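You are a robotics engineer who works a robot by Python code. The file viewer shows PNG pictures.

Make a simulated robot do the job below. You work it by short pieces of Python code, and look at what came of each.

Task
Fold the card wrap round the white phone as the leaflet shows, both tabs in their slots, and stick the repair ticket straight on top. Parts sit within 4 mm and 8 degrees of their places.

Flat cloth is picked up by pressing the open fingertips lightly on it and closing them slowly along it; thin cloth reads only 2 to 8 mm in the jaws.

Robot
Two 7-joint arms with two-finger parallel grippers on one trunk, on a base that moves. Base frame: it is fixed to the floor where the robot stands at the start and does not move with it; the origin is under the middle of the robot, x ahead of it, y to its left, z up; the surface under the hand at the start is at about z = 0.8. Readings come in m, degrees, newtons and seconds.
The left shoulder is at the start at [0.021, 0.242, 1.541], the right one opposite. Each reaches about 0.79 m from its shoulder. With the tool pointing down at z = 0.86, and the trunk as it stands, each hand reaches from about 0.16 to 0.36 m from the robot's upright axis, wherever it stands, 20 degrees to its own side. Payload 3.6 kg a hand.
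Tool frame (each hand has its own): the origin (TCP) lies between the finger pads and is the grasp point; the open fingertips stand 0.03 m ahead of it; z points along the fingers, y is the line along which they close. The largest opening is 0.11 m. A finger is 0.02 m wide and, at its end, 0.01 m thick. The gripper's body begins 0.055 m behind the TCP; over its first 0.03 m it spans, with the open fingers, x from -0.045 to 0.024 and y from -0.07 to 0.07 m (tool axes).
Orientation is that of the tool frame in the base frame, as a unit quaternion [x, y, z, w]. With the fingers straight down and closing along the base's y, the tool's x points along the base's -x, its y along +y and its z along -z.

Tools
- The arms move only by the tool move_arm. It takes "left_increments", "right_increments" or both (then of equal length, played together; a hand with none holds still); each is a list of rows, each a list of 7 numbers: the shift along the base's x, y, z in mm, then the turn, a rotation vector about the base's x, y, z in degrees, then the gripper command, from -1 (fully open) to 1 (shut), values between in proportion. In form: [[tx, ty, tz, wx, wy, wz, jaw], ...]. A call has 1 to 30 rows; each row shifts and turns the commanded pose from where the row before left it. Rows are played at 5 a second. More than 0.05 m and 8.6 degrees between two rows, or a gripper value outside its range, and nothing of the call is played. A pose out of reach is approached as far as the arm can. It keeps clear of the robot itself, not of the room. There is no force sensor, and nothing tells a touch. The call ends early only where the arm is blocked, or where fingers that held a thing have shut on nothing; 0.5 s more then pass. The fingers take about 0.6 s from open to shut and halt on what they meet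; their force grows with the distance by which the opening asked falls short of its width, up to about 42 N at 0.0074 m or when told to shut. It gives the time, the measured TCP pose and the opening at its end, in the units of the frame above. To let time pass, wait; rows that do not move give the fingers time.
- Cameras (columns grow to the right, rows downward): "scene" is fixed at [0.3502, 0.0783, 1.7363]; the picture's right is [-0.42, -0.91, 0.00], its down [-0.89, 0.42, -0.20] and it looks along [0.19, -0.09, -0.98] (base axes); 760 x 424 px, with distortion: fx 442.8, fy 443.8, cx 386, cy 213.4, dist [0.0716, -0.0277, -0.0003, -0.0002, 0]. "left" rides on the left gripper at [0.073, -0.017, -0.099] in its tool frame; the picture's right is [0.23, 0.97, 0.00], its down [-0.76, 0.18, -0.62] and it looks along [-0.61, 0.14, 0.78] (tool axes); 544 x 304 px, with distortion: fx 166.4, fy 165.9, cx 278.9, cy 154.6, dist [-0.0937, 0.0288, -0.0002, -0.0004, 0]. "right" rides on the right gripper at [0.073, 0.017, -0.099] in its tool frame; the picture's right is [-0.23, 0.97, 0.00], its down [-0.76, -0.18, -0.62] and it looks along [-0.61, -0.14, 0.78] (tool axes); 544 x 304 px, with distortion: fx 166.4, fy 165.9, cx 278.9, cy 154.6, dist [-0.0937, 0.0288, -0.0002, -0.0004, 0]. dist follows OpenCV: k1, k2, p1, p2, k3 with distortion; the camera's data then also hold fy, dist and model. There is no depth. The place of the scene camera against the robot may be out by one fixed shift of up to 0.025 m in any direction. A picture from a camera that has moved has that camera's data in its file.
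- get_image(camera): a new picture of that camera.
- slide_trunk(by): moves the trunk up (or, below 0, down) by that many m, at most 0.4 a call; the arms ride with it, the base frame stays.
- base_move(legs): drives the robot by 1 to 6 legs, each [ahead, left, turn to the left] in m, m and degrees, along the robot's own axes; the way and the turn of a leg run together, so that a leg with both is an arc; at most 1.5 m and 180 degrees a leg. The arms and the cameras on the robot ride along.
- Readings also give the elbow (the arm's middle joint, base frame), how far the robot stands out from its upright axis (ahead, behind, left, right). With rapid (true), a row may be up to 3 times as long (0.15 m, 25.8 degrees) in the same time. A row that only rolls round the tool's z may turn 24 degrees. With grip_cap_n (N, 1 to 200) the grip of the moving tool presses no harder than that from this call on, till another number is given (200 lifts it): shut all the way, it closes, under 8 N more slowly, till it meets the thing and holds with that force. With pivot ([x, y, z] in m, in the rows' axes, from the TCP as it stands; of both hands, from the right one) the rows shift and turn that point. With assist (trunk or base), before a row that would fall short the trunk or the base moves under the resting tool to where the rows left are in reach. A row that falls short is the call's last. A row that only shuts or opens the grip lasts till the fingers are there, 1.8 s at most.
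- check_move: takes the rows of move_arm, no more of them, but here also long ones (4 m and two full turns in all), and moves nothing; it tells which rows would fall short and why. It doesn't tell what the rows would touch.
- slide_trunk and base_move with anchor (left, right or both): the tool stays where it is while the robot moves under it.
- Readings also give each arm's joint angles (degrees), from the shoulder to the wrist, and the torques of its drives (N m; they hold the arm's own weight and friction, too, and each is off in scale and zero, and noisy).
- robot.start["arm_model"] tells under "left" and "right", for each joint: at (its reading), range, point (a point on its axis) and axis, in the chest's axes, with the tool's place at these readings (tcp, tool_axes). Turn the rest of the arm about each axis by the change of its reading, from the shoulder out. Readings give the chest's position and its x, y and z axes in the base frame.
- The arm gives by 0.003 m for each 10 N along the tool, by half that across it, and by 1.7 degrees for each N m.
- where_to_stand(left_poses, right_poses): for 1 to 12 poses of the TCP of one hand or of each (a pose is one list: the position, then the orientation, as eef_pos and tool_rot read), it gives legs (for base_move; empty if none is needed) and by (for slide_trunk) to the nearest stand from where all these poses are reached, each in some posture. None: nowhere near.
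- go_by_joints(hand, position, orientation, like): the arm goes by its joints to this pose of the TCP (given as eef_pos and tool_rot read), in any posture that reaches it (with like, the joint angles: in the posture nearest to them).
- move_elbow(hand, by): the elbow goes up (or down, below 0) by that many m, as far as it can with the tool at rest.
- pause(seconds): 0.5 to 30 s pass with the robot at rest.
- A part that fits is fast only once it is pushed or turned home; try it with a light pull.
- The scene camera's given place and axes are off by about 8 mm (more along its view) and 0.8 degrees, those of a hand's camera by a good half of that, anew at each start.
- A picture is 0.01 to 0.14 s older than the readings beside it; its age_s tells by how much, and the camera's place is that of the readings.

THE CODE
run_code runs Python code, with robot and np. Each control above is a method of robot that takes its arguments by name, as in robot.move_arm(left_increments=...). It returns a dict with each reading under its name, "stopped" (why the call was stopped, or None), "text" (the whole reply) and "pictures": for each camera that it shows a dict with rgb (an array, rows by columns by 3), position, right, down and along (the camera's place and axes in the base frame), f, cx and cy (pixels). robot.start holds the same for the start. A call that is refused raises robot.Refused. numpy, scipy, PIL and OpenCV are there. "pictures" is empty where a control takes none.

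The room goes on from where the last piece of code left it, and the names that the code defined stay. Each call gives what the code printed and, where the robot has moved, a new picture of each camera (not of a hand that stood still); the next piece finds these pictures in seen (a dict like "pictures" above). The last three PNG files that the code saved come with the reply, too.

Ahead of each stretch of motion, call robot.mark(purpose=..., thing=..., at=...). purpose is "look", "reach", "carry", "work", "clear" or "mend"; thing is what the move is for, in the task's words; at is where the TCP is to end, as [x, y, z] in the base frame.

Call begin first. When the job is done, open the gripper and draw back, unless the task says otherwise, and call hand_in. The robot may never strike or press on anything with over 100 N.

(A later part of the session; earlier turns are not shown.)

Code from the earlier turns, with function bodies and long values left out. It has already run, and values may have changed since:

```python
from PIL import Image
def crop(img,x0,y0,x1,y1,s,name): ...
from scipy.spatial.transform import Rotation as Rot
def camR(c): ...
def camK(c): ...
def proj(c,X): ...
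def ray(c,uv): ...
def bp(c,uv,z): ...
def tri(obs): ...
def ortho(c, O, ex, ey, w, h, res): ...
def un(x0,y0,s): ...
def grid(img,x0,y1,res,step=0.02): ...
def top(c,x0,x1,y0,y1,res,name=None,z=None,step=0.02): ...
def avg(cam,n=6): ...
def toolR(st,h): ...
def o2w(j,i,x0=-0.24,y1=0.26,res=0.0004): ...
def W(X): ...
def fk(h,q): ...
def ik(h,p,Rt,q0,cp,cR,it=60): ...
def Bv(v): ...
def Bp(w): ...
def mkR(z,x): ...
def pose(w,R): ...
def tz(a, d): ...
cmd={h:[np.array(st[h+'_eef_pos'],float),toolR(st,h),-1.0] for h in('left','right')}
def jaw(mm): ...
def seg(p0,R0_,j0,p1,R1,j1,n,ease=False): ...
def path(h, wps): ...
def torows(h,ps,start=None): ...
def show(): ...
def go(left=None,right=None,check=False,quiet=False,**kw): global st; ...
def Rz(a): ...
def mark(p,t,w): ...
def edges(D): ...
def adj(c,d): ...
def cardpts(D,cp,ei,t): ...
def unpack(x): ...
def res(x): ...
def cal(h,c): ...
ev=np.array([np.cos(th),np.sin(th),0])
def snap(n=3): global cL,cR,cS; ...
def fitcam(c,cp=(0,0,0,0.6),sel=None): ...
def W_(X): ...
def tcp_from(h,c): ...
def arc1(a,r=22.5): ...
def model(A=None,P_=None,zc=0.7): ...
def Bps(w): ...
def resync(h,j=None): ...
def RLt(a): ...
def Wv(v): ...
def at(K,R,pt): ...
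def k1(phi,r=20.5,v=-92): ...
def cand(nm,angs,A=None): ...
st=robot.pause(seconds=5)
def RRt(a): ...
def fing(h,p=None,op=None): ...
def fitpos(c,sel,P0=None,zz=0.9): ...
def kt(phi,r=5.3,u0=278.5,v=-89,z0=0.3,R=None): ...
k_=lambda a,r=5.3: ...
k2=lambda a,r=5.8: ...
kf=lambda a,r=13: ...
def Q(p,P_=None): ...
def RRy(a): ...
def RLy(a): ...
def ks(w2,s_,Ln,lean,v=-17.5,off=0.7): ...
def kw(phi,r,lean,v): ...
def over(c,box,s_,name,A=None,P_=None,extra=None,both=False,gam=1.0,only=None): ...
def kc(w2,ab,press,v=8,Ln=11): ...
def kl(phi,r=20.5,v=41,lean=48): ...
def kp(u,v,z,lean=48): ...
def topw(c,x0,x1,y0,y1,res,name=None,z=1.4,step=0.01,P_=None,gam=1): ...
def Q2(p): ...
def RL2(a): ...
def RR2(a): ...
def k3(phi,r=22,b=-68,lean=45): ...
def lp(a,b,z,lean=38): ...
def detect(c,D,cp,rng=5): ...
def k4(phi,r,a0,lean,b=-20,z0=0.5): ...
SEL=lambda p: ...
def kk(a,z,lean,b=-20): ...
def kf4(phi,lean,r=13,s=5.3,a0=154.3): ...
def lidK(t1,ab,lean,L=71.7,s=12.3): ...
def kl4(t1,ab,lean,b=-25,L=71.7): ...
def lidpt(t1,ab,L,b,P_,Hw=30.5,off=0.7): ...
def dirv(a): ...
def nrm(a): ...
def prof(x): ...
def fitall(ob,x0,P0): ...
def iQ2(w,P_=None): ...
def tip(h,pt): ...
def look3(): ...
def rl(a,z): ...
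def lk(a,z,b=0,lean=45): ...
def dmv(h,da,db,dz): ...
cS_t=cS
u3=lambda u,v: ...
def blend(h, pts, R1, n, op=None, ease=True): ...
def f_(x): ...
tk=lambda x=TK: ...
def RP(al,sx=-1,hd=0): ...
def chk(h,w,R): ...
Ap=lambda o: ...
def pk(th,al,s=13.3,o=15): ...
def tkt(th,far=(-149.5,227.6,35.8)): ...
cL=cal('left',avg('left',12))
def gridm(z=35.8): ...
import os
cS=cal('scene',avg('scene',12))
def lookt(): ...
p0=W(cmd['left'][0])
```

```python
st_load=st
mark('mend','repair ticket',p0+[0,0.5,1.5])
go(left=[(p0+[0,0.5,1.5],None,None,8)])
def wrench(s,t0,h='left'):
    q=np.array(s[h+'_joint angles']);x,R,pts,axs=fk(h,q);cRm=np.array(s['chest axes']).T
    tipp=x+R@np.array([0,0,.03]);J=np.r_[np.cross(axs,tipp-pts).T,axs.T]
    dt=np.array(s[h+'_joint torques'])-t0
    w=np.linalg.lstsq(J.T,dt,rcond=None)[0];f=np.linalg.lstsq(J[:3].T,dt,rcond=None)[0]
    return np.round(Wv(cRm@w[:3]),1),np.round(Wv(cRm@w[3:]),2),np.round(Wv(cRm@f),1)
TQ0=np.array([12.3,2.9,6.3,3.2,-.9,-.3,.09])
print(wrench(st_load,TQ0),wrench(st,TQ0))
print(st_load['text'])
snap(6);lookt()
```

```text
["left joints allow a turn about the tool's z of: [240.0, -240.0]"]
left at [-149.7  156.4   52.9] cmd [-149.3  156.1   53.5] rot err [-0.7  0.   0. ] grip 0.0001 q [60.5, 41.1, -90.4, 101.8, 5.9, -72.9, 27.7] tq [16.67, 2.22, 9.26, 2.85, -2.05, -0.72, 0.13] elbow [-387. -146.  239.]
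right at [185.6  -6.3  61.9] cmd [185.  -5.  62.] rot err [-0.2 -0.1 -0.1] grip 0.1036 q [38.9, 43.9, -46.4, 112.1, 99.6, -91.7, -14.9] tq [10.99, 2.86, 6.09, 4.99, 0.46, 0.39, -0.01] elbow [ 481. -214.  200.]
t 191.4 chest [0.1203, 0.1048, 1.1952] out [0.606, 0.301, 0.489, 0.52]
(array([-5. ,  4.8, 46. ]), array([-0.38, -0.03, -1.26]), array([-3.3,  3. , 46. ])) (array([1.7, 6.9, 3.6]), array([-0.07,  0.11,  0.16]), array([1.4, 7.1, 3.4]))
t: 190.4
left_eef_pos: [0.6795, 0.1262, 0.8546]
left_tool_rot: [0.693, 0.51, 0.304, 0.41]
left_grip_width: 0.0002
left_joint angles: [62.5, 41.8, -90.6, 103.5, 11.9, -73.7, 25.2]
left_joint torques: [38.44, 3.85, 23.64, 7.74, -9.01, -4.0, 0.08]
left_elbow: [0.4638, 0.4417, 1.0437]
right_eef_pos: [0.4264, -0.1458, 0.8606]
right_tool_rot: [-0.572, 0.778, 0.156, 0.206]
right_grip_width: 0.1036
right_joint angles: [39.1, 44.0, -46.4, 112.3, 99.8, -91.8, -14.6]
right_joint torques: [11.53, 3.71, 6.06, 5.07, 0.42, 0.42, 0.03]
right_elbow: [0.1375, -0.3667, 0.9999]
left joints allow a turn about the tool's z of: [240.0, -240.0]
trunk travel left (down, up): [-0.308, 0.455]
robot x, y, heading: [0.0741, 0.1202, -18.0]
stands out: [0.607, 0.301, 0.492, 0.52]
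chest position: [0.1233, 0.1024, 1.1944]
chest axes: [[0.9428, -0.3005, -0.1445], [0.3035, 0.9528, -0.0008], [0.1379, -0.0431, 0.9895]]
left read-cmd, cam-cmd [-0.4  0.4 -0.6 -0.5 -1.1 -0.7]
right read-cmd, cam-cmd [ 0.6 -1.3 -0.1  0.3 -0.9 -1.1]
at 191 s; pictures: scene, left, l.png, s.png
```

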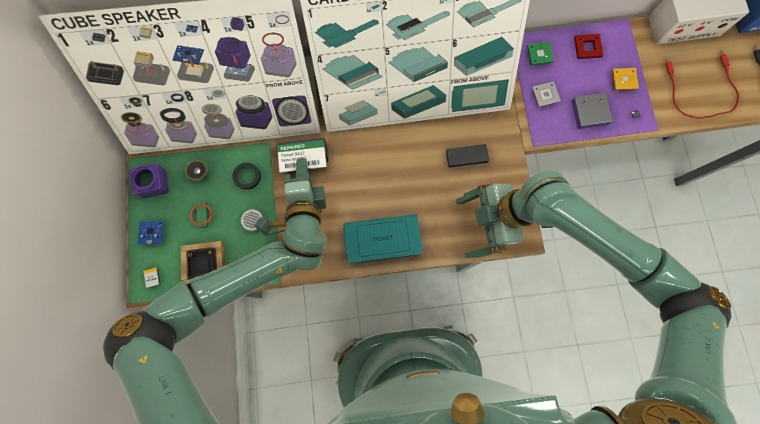

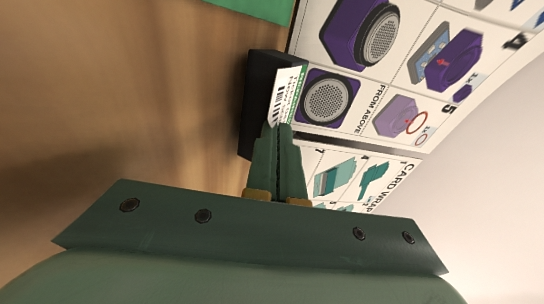

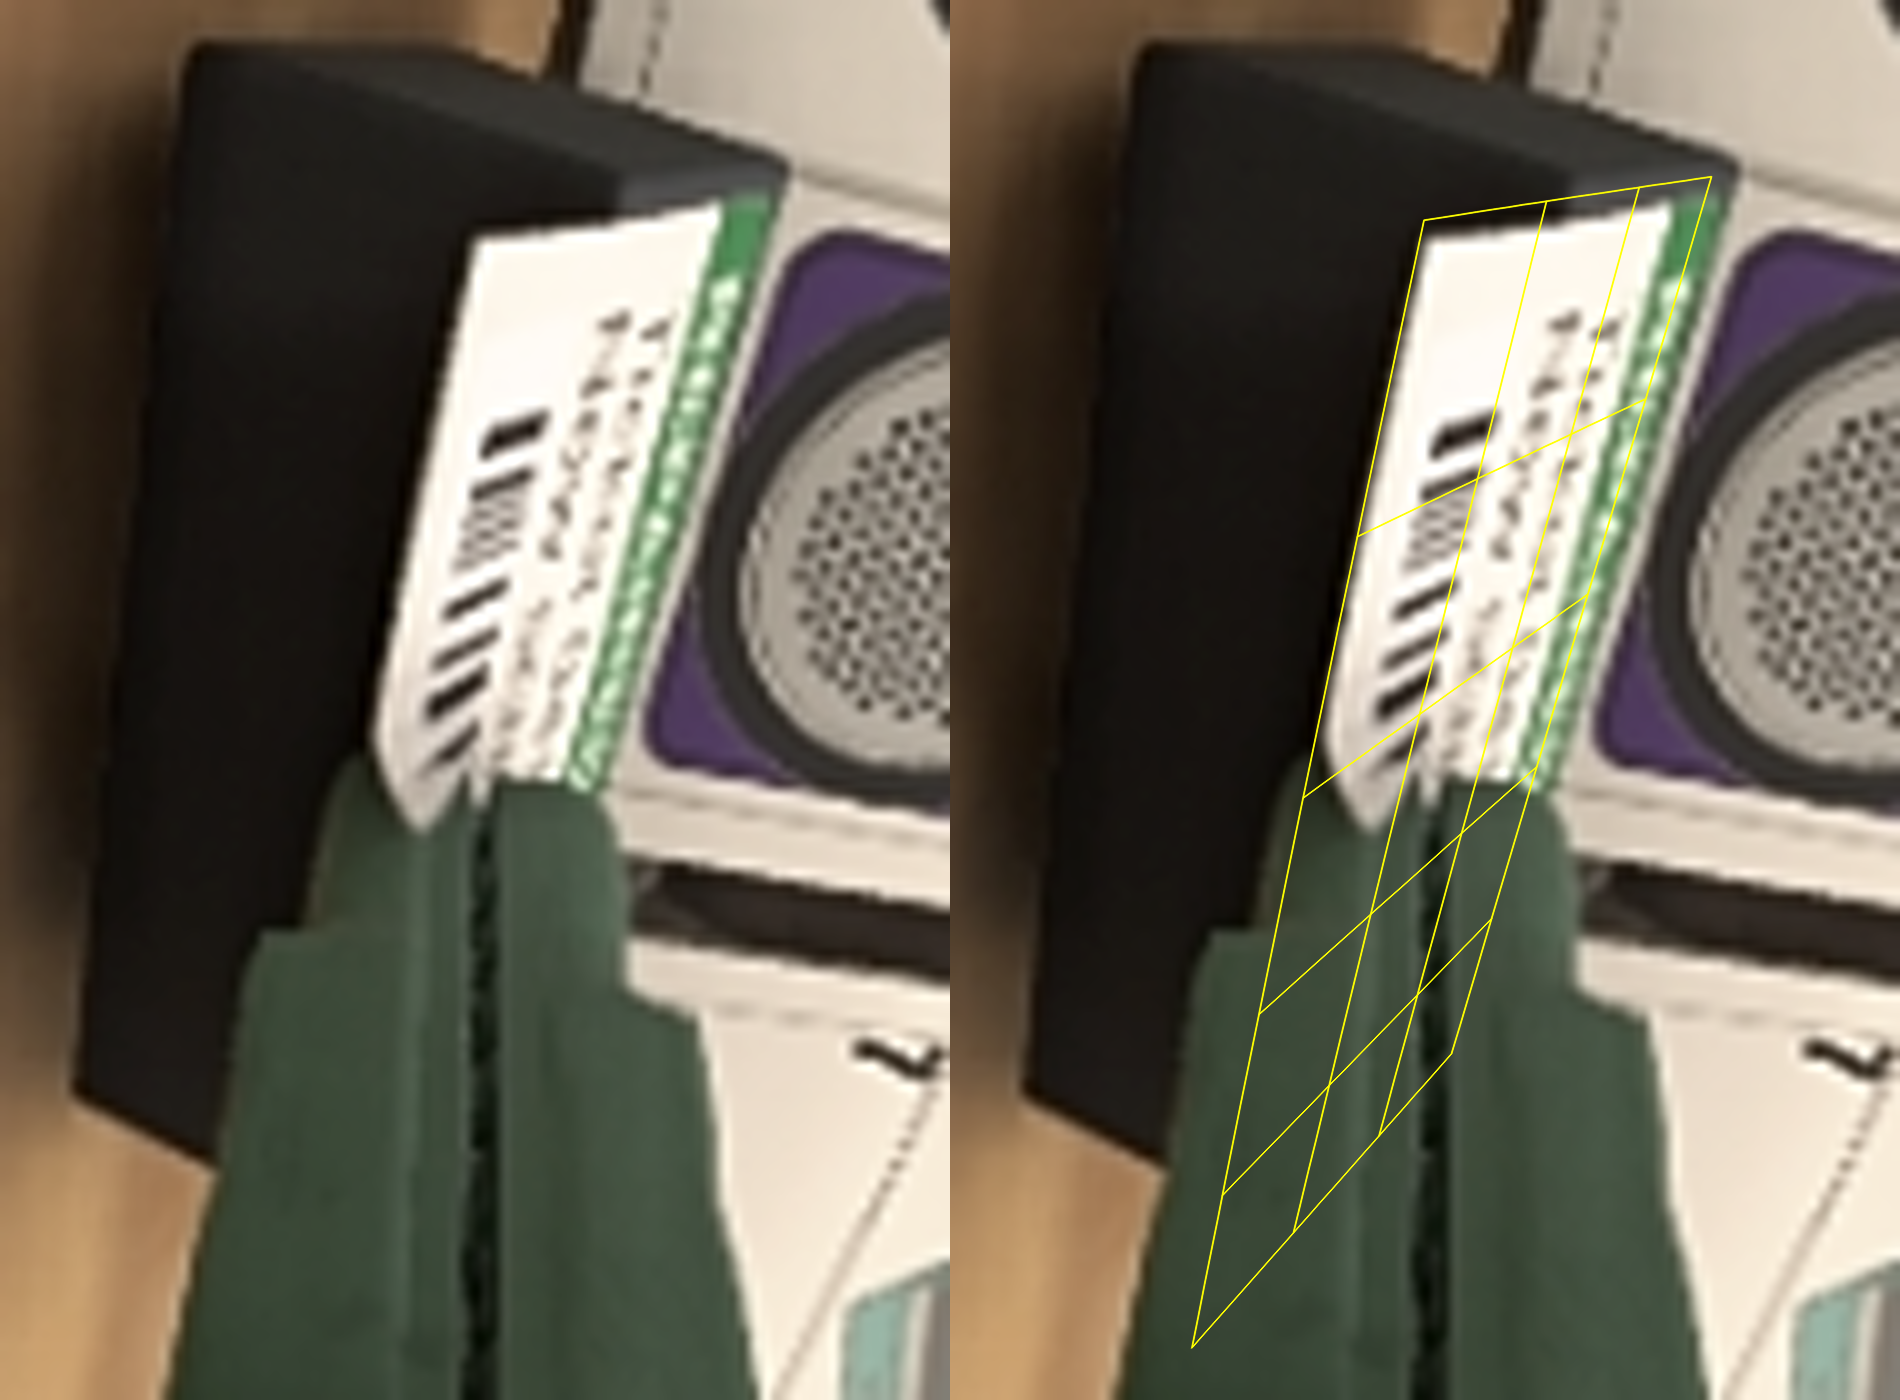

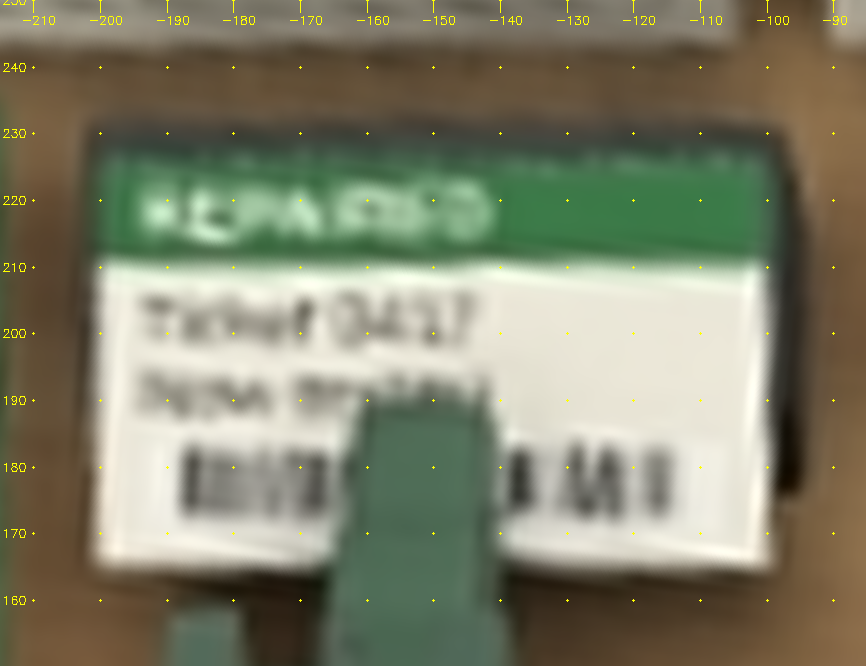

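```python
p1=W(cmd['left'][0])
go(left=[(p1+[0,-5,-1],None,None,1.3)])
print(wrench(st,TQ0))
snap(6);lookt()
```

```text
["left joints allow a turn about the tool's z of: [240.0, -240.0]"]
left at [-149.6  156.3   52.5] cmd [-149.3  151.1   52.5] rot err [0.  0.1 0.1] grip 0.0001 q [60.0, 41.3, -90.2, 102.1, 4.9, -73.2, 28.2] tq [11.99, 3.06, 6.13, 4.88, -1.14, -0.41, 0.14] elbow [-384. -145.  238.]
right at [186.4  -4.   60.1] cmd [185.  -5.  62.] rot err [-0.2 -0.1 -0.1] grip 0.1036 q [39.0, 43.9, -46.4, 112.1, 99.7, -91.8, -14.8] tq [11.04, 3.75, 6.07, 5.1, 0.39, 0.37, 0.01] elbow [ 481. -212.  196.]
t 192.4 chest [0.123, 0.1048, 1.1947] out [0.606, 0.301, 0.489, 0.52]
(array([-1.4, -7.2,  3.9]), array([ 0.19, -0.18, -0.23]), array([-0.9, -7.4,  4.4]))
left read-cmd, cam-cmd [-0.3  5.2 -0.   0.3  3.9  1. ]
right read-cmd, cam-cmd [ 1.4  1.  -1.9 -0.   0.4 -0.9]
at 192 s; pictures: scene, l.png, s.png
```

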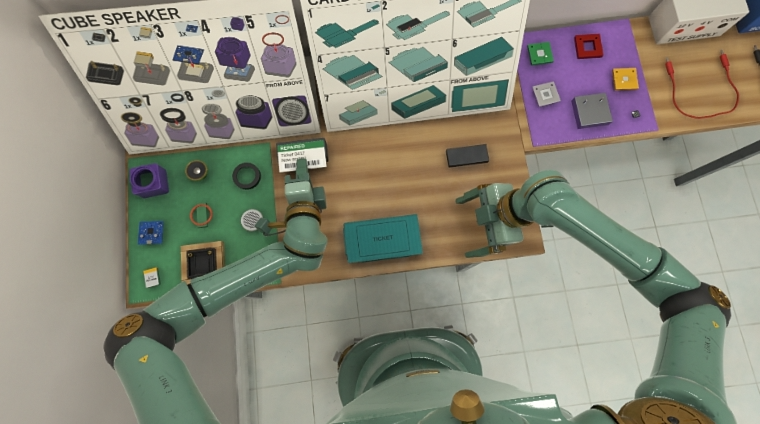

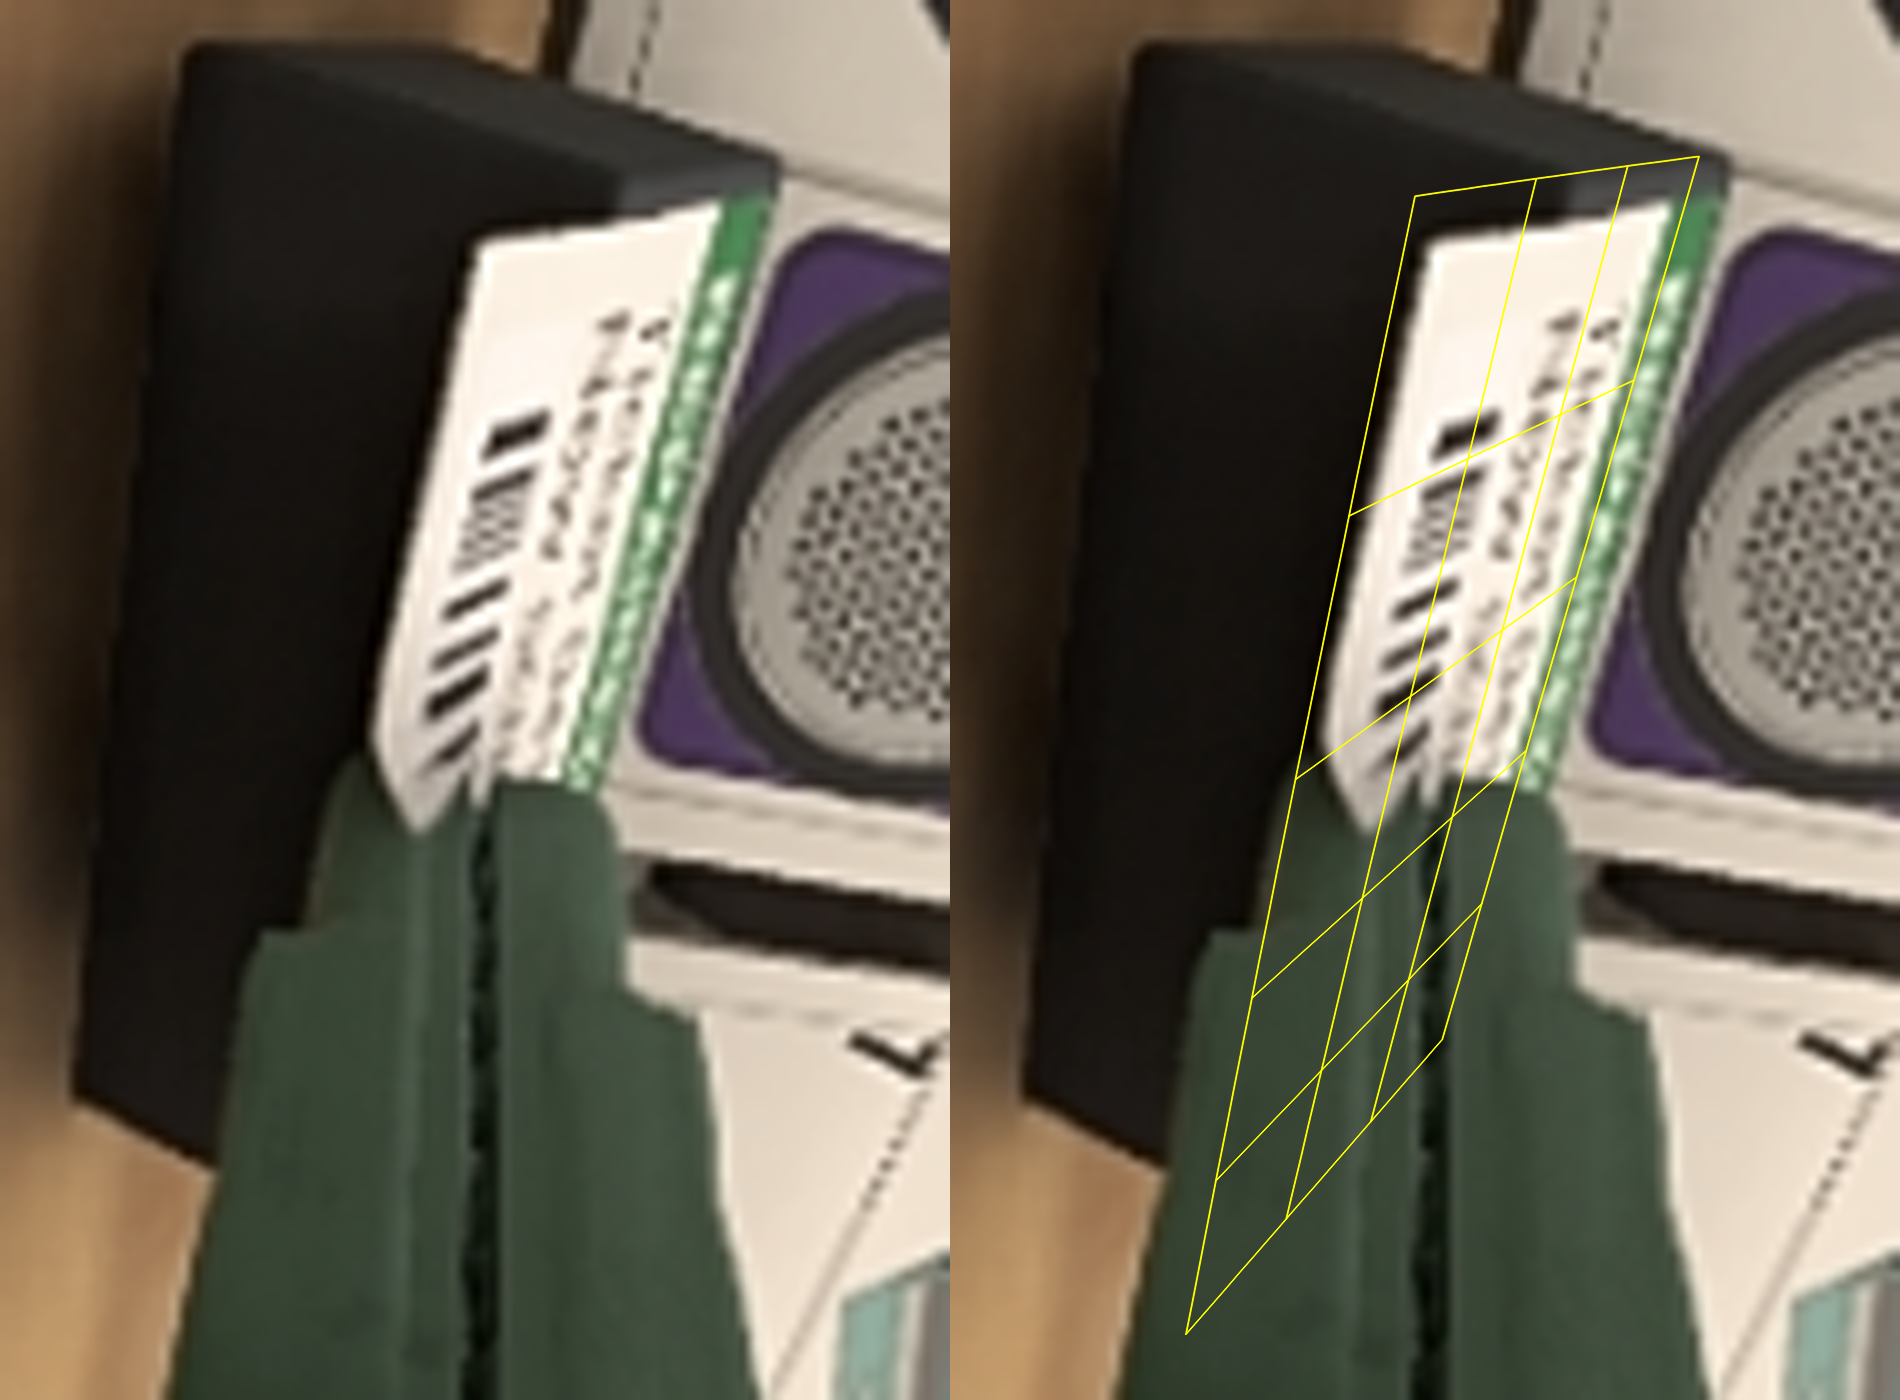

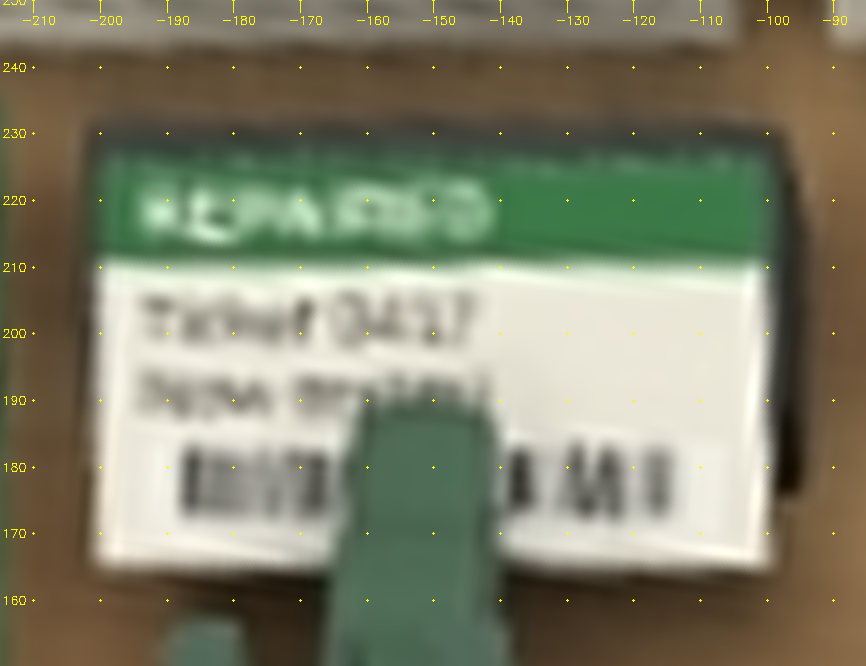

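```python
PV=np.array([-149.3,155.9,52.2])+Wv(RP(24.5)@np.array([0,0,35.]))
def peel(al,d=39.5): return at(PV,RP(al),[0,0,d]),RP(al)
for als in((28,32,36),(40,44,47)):
    go(left=[(*peel(a),None,8) for a in als],quiet=True)
    e=W(st['left_eef_pos'])-W(cmd['left'][0]);print(als[-1],np.round(e,1),wrench(st,TQ0),st['left_grip_width'])
    if np.linalg.norm(e)<2.2 or np.linalg.norm(e)>8:break
show();snap(6);lookt()
```

```text
["left joints allow a turn about the tool's z of: [230.0, -240.0]"]
36 [-0.7  2.8 -1.9] (array([0. , 0.3, 6.3]), array([-0.49,  0.06, -0.36]), array([ 0.5, -0.6,  5.8])) 0.0001
["left joints allow a turn about the tool's z of: [220.0, -230.0]"]
47 [-1.   2.2 -3. ] (array([1.3, 4.1, 7.7]), array([-1.23,  0.36,  0.08]), array([0.8, 2.8, 6. ])) 0.0001
left at [-150.3  163.    63.6] cmd [-149.3  160.8   66.6] rot err [-0.4  0.3 -0.1] grip 0.0001 q [71.9, 40.8, -89.9, 100.7, 44.6, -73.6, 8.6] tq [16.86, 2.31, 8.9, 3.41, -1.46, -0.37, 0.11] elbow [-384. -117.  283.]
right at [186.4  -4.2  60.3] cmd [185.  -5.  62.] rot err [-0.2 -0.1 -0.1] grip 0.1036 q [39.1, 43.9, -46.4, 112.3, 99.8, -91.8, -14.7] tq [10.77, 3.16, 6.26, 5.03, 0.47, 0.46, 0.01] elbow [ 481. -212.  196.]
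t 194.1 chest [0.1216, 0.1028, 1.1932] out [0.61, 0.301, 0.487, 0.52]
left read-cmd, cam-cmd [-1.   2.2 -3.  -1.9  1.7 -2.5]
right read-cmd, cam-cmd [ 1.4  0.8 -1.7  0.   0.3 -0.7]
at 194 s; pictures: scene, left, l.png, s.png
```

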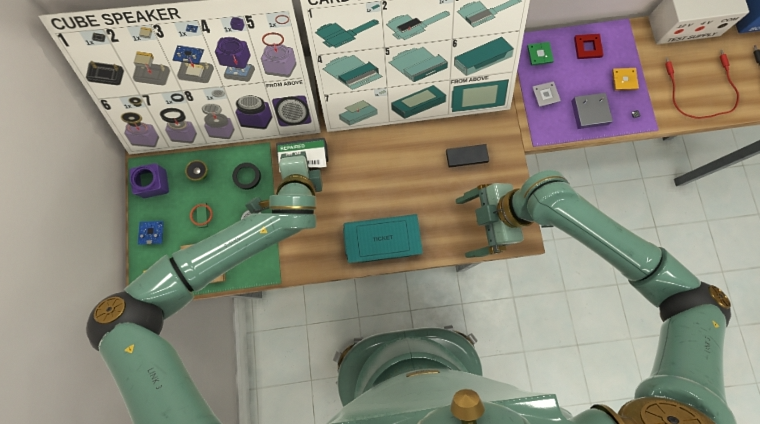

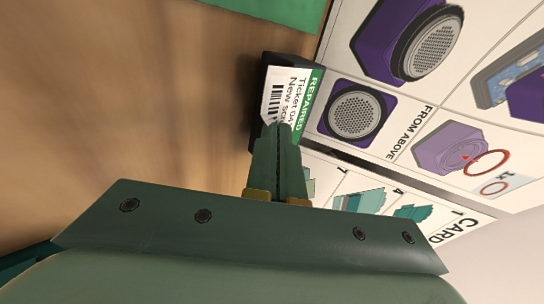

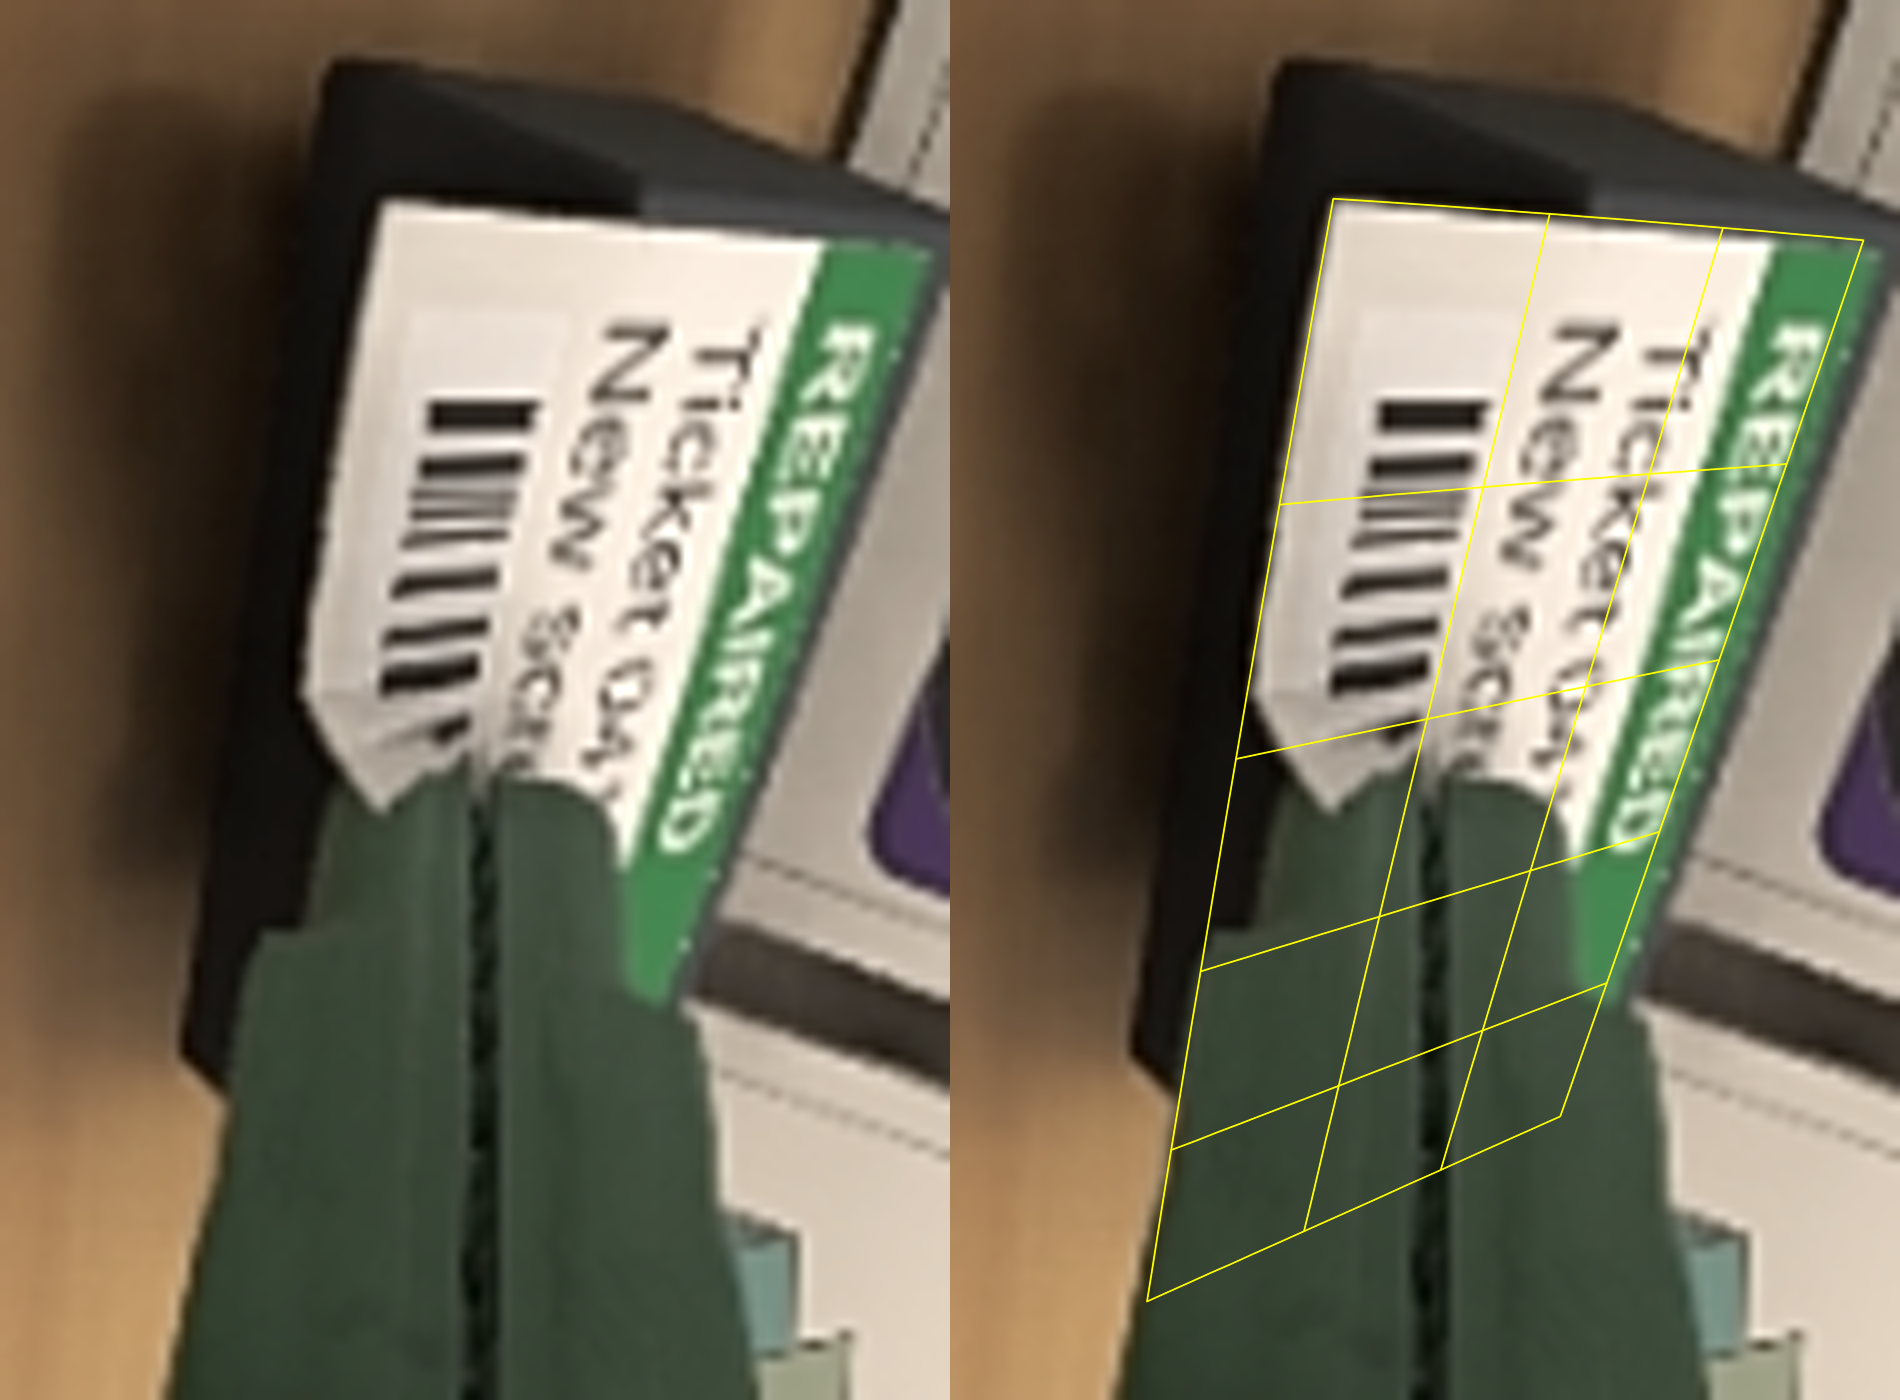

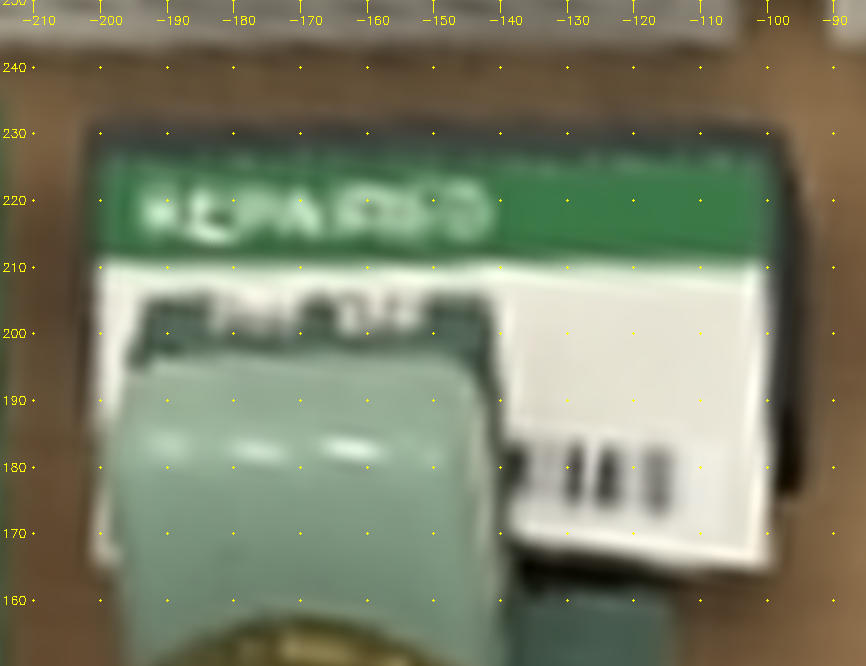

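```python
for als,d_ in(((50,54,58),42),((63,68,73),42.5)):
    go(left=[(*peel(a,d_),None,8) for a in als],quiet=True)
    e=W(st['left_eef_pos'])-W(cmd['left'][0]);print(als[-1],np.round(e,1),wrench(st,TQ0),st['left_grip_width'])
    if np.linalg.norm(e)<2.5 or np.linalg.norm(e)>10:break
show();snap(6);lookt()
```

```text
["left joints allow a turn about the tool's z of: [190.0, -230.0]"]
58 [-1.5  3.4 -6.3] (array([-0.5,  2.9, 17.6]), array([-2.55,  0.41, -0.02]), array([-1.2, -0.9, 15. ])) 0.0001
["left joints allow a turn about the tool's z of: [160.0, -180.0]"]
73 [-0.1  2.9 -6.8] (array([ 2.8, 13.6, 18. ]), array([-3.77,  1.38,  0.37]), array([-0.1,  6.6, 14.9])) 0.0002
left at [-149.4  178.2   71.5] cmd [-149.3  175.3   78.3] rot err [-1.1  0.2 -0.3] grip 0.0002 q [81.6, 32.8, -89.4, 81.5, 88.0, -82.8, -12.9] tq [23.77, 2.44, 10.84, 1.8, -1.1, -0.01, 0.09] elbow [-350.  -78.  315.]
right at [184.4  -3.2  60.5] cmd [185.  -5.  62.] rot err [-0.2 -0.1 -0.1] grip 0.1036 q [39.1, 43.9, -46.4, 112.3, 99.7, -91.8, -14.7] tq [11.06, 3.13, 6.19, 5.15, 0.43, 0.42, 0.01] elbow [ 481. -212.  196.]
t 196.2 chest [0.1227, 0.1023, 1.195] out [0.634, 0.301, 0.453, 0.52]
left read-cmd, cam-cmd [-0.1  2.9 -6.8 -0.4  1.4 -7.3]
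right read-cmd, cam-cmd [-0.6  1.8 -1.5 -0.1  0.9 -0.9]
at 196 s; pictures: scene, left, l.png, s.png
```

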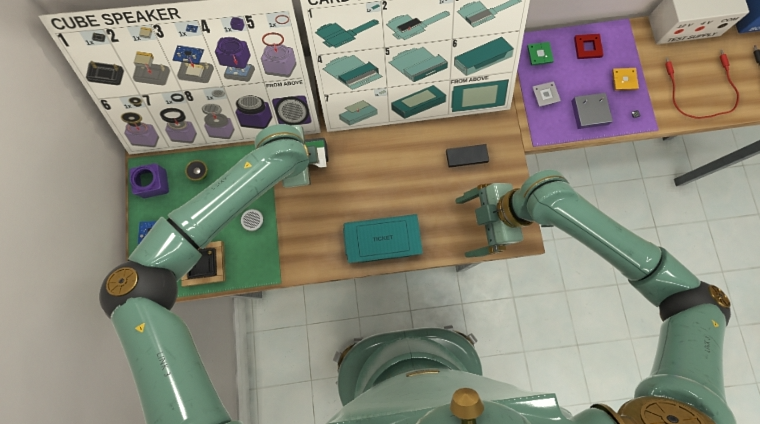

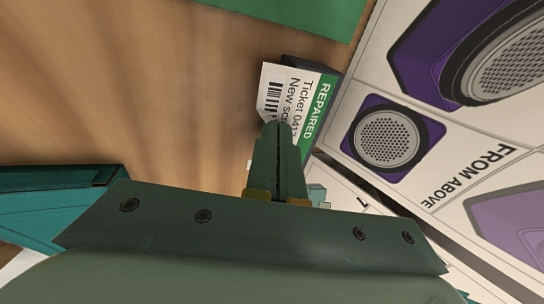

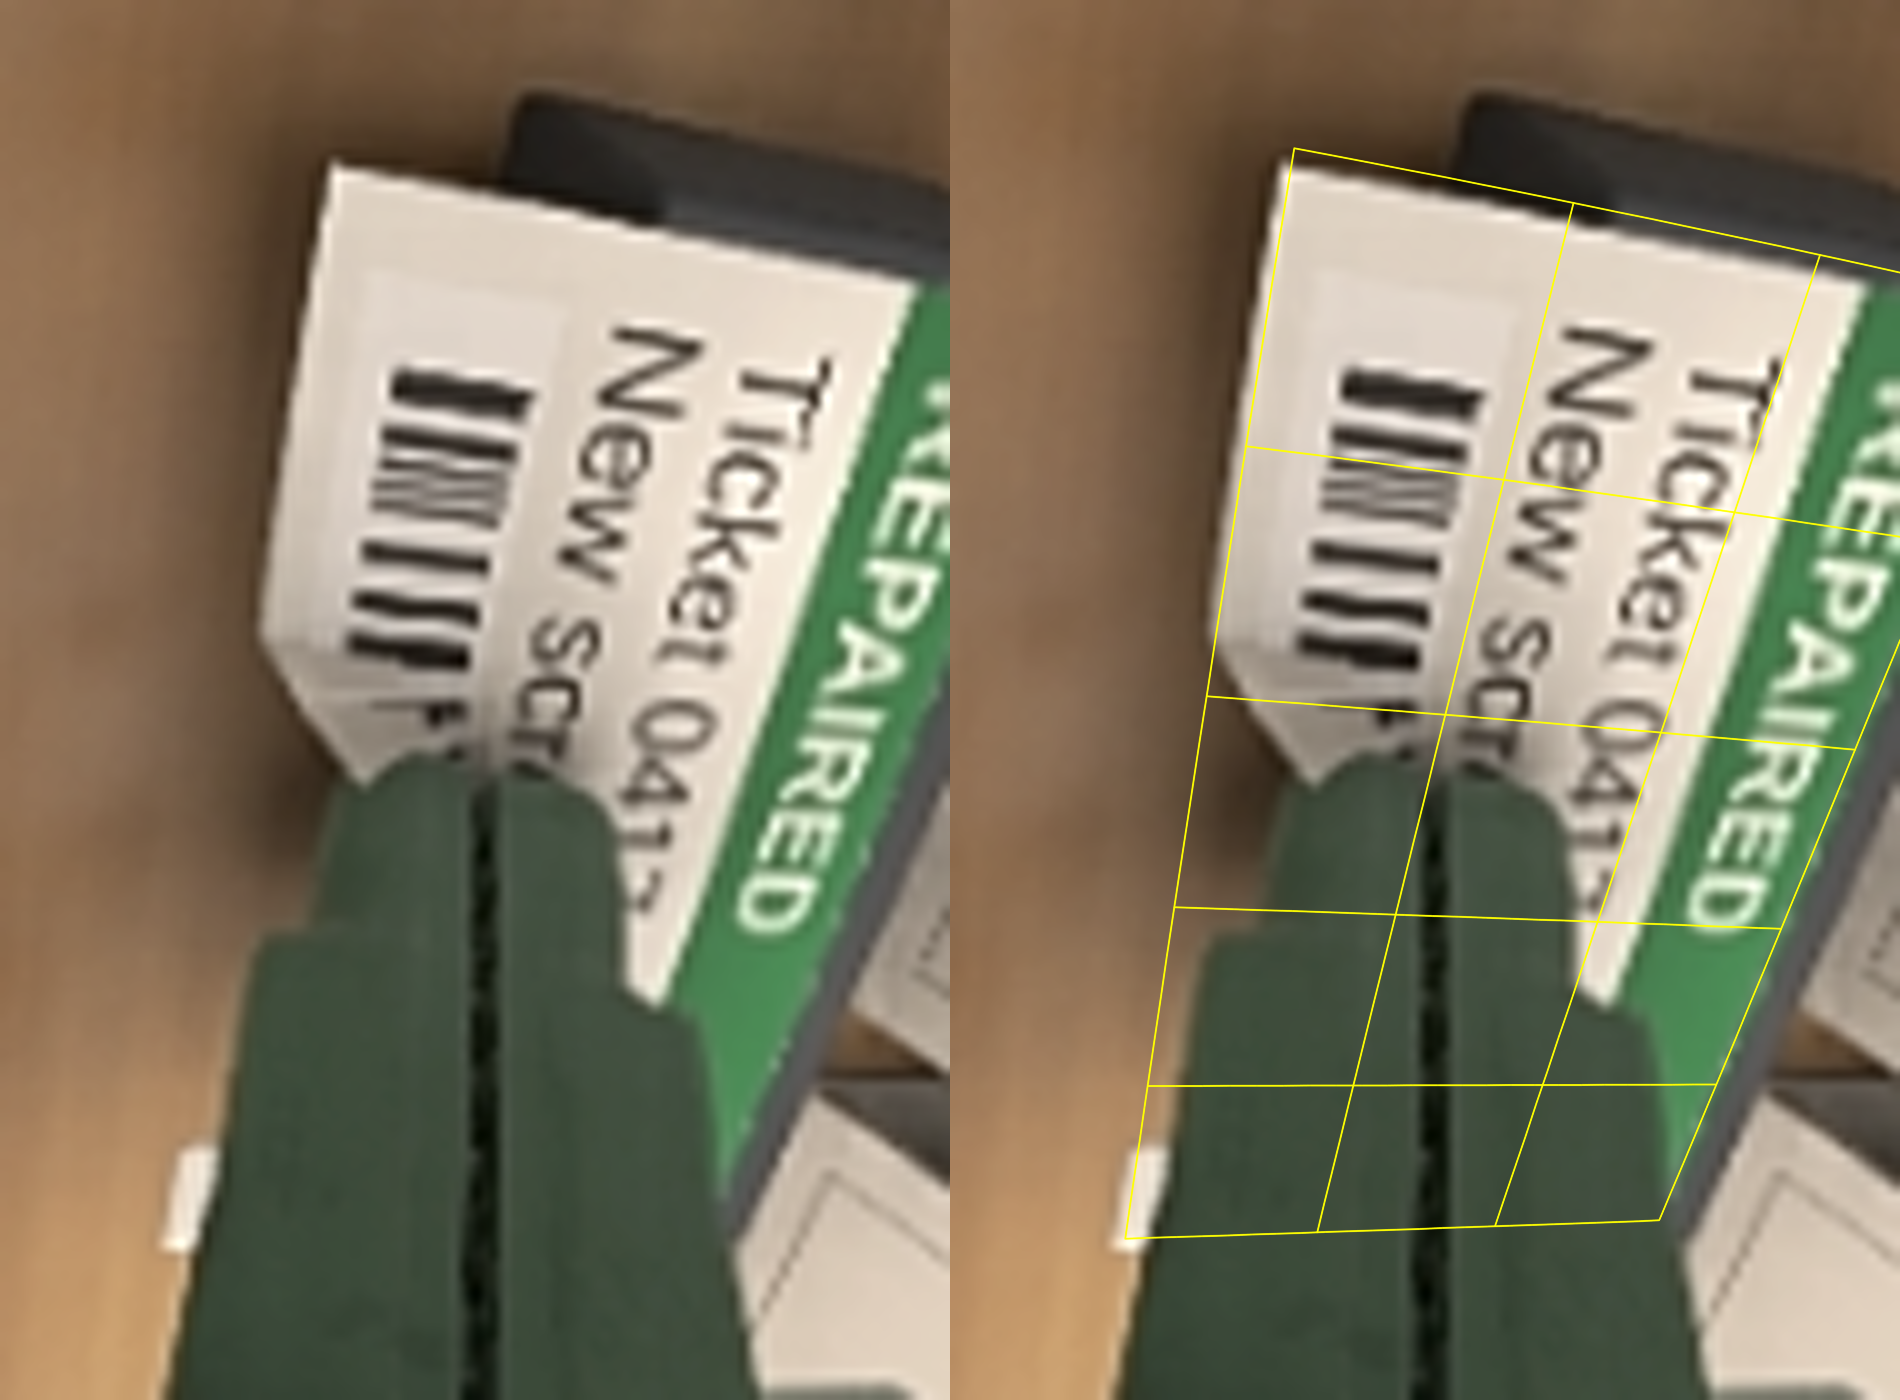

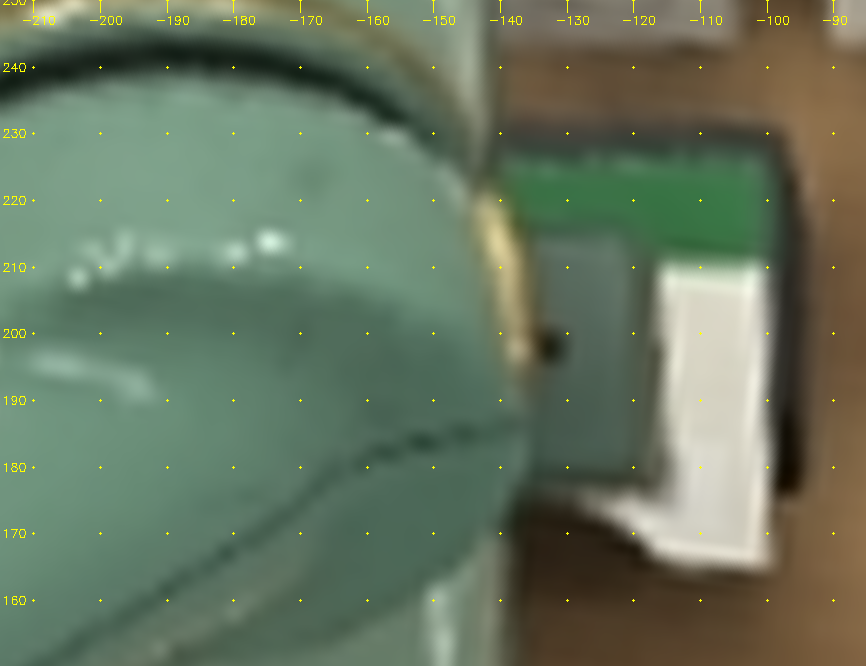

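```python
cL_a,cS_a=cL,cS
def rollv(pose,ang,u0,z0=36.5):
    Rw=Rot.from_rotvec([0,-np.radians(ang),0]).as_matrix();c_=np.array([u0,0,z0])
    return c_+Rw@(pose[0]-c_),Rot.from_rotvec(-np.radians(ang)*ev).as_matrix()@pose[1]
go(left=[(*rollv(peel(73,d_),a,-159.6),None,8) for a,d_ in((2,40.5),(4,39),(6,38.5),(8,38.5))],quiet=True)
e=W(st['left_eef_pos'])-W(cmd['left'][0]);print(np.round(e,1),wrench(st,TQ0),st['left_grip_width'])
show();snap(6);lookt()
```

```text
["left joints allow a turn about the tool's z of: [150.0, -190.0]"]
[ 1.4  1.1 -3.7] (array([-2.3, 14.1, 14.1]), array([-3.35,  0.04,  0.24]), array([-3.4,  8.4, 11.6])) 0.0003
left at [-153.3  177.6   71.9] cmd [-154.7  176.5   75.6] rot err [-0.6  1.1 -1. ] grip 0.0003 q [79.2, 36.2, -86.0, 82.1, 89.4, -76.2, -19.3] tq [22.23, 5.12, 10.78, 0.37, -0.86, 0.75, 0.72] elbow [-363.  -92.  307.]
right at [186.6  -5.2  61.5] cmd [185.  -5.  62.] rot err [-0.1  0.1  0.1] grip 0.1036 q [39.1, 43.9, -46.4, 112.3, 99.8, -91.8, -14.7] tq [11.02, 3.29, 6.15, 5.35, 0.4, 0.4, 0.03] elbow [ 481. -212.  196.]
t 197.3 chest [0.1215, 0.1026, 1.1944] out [0.634, 0.301, 0.471, 0.52]
left read-cmd, cam-cmd [ 1.4  1.1 -3.7  1.1  0.5 -3.2]
right read-cmd, cam-cmd [ 1.6 -0.2 -0.5  1.5 -0.2 -0.9]
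at 197 s; pictures: scene, left, l.png, s.png
```

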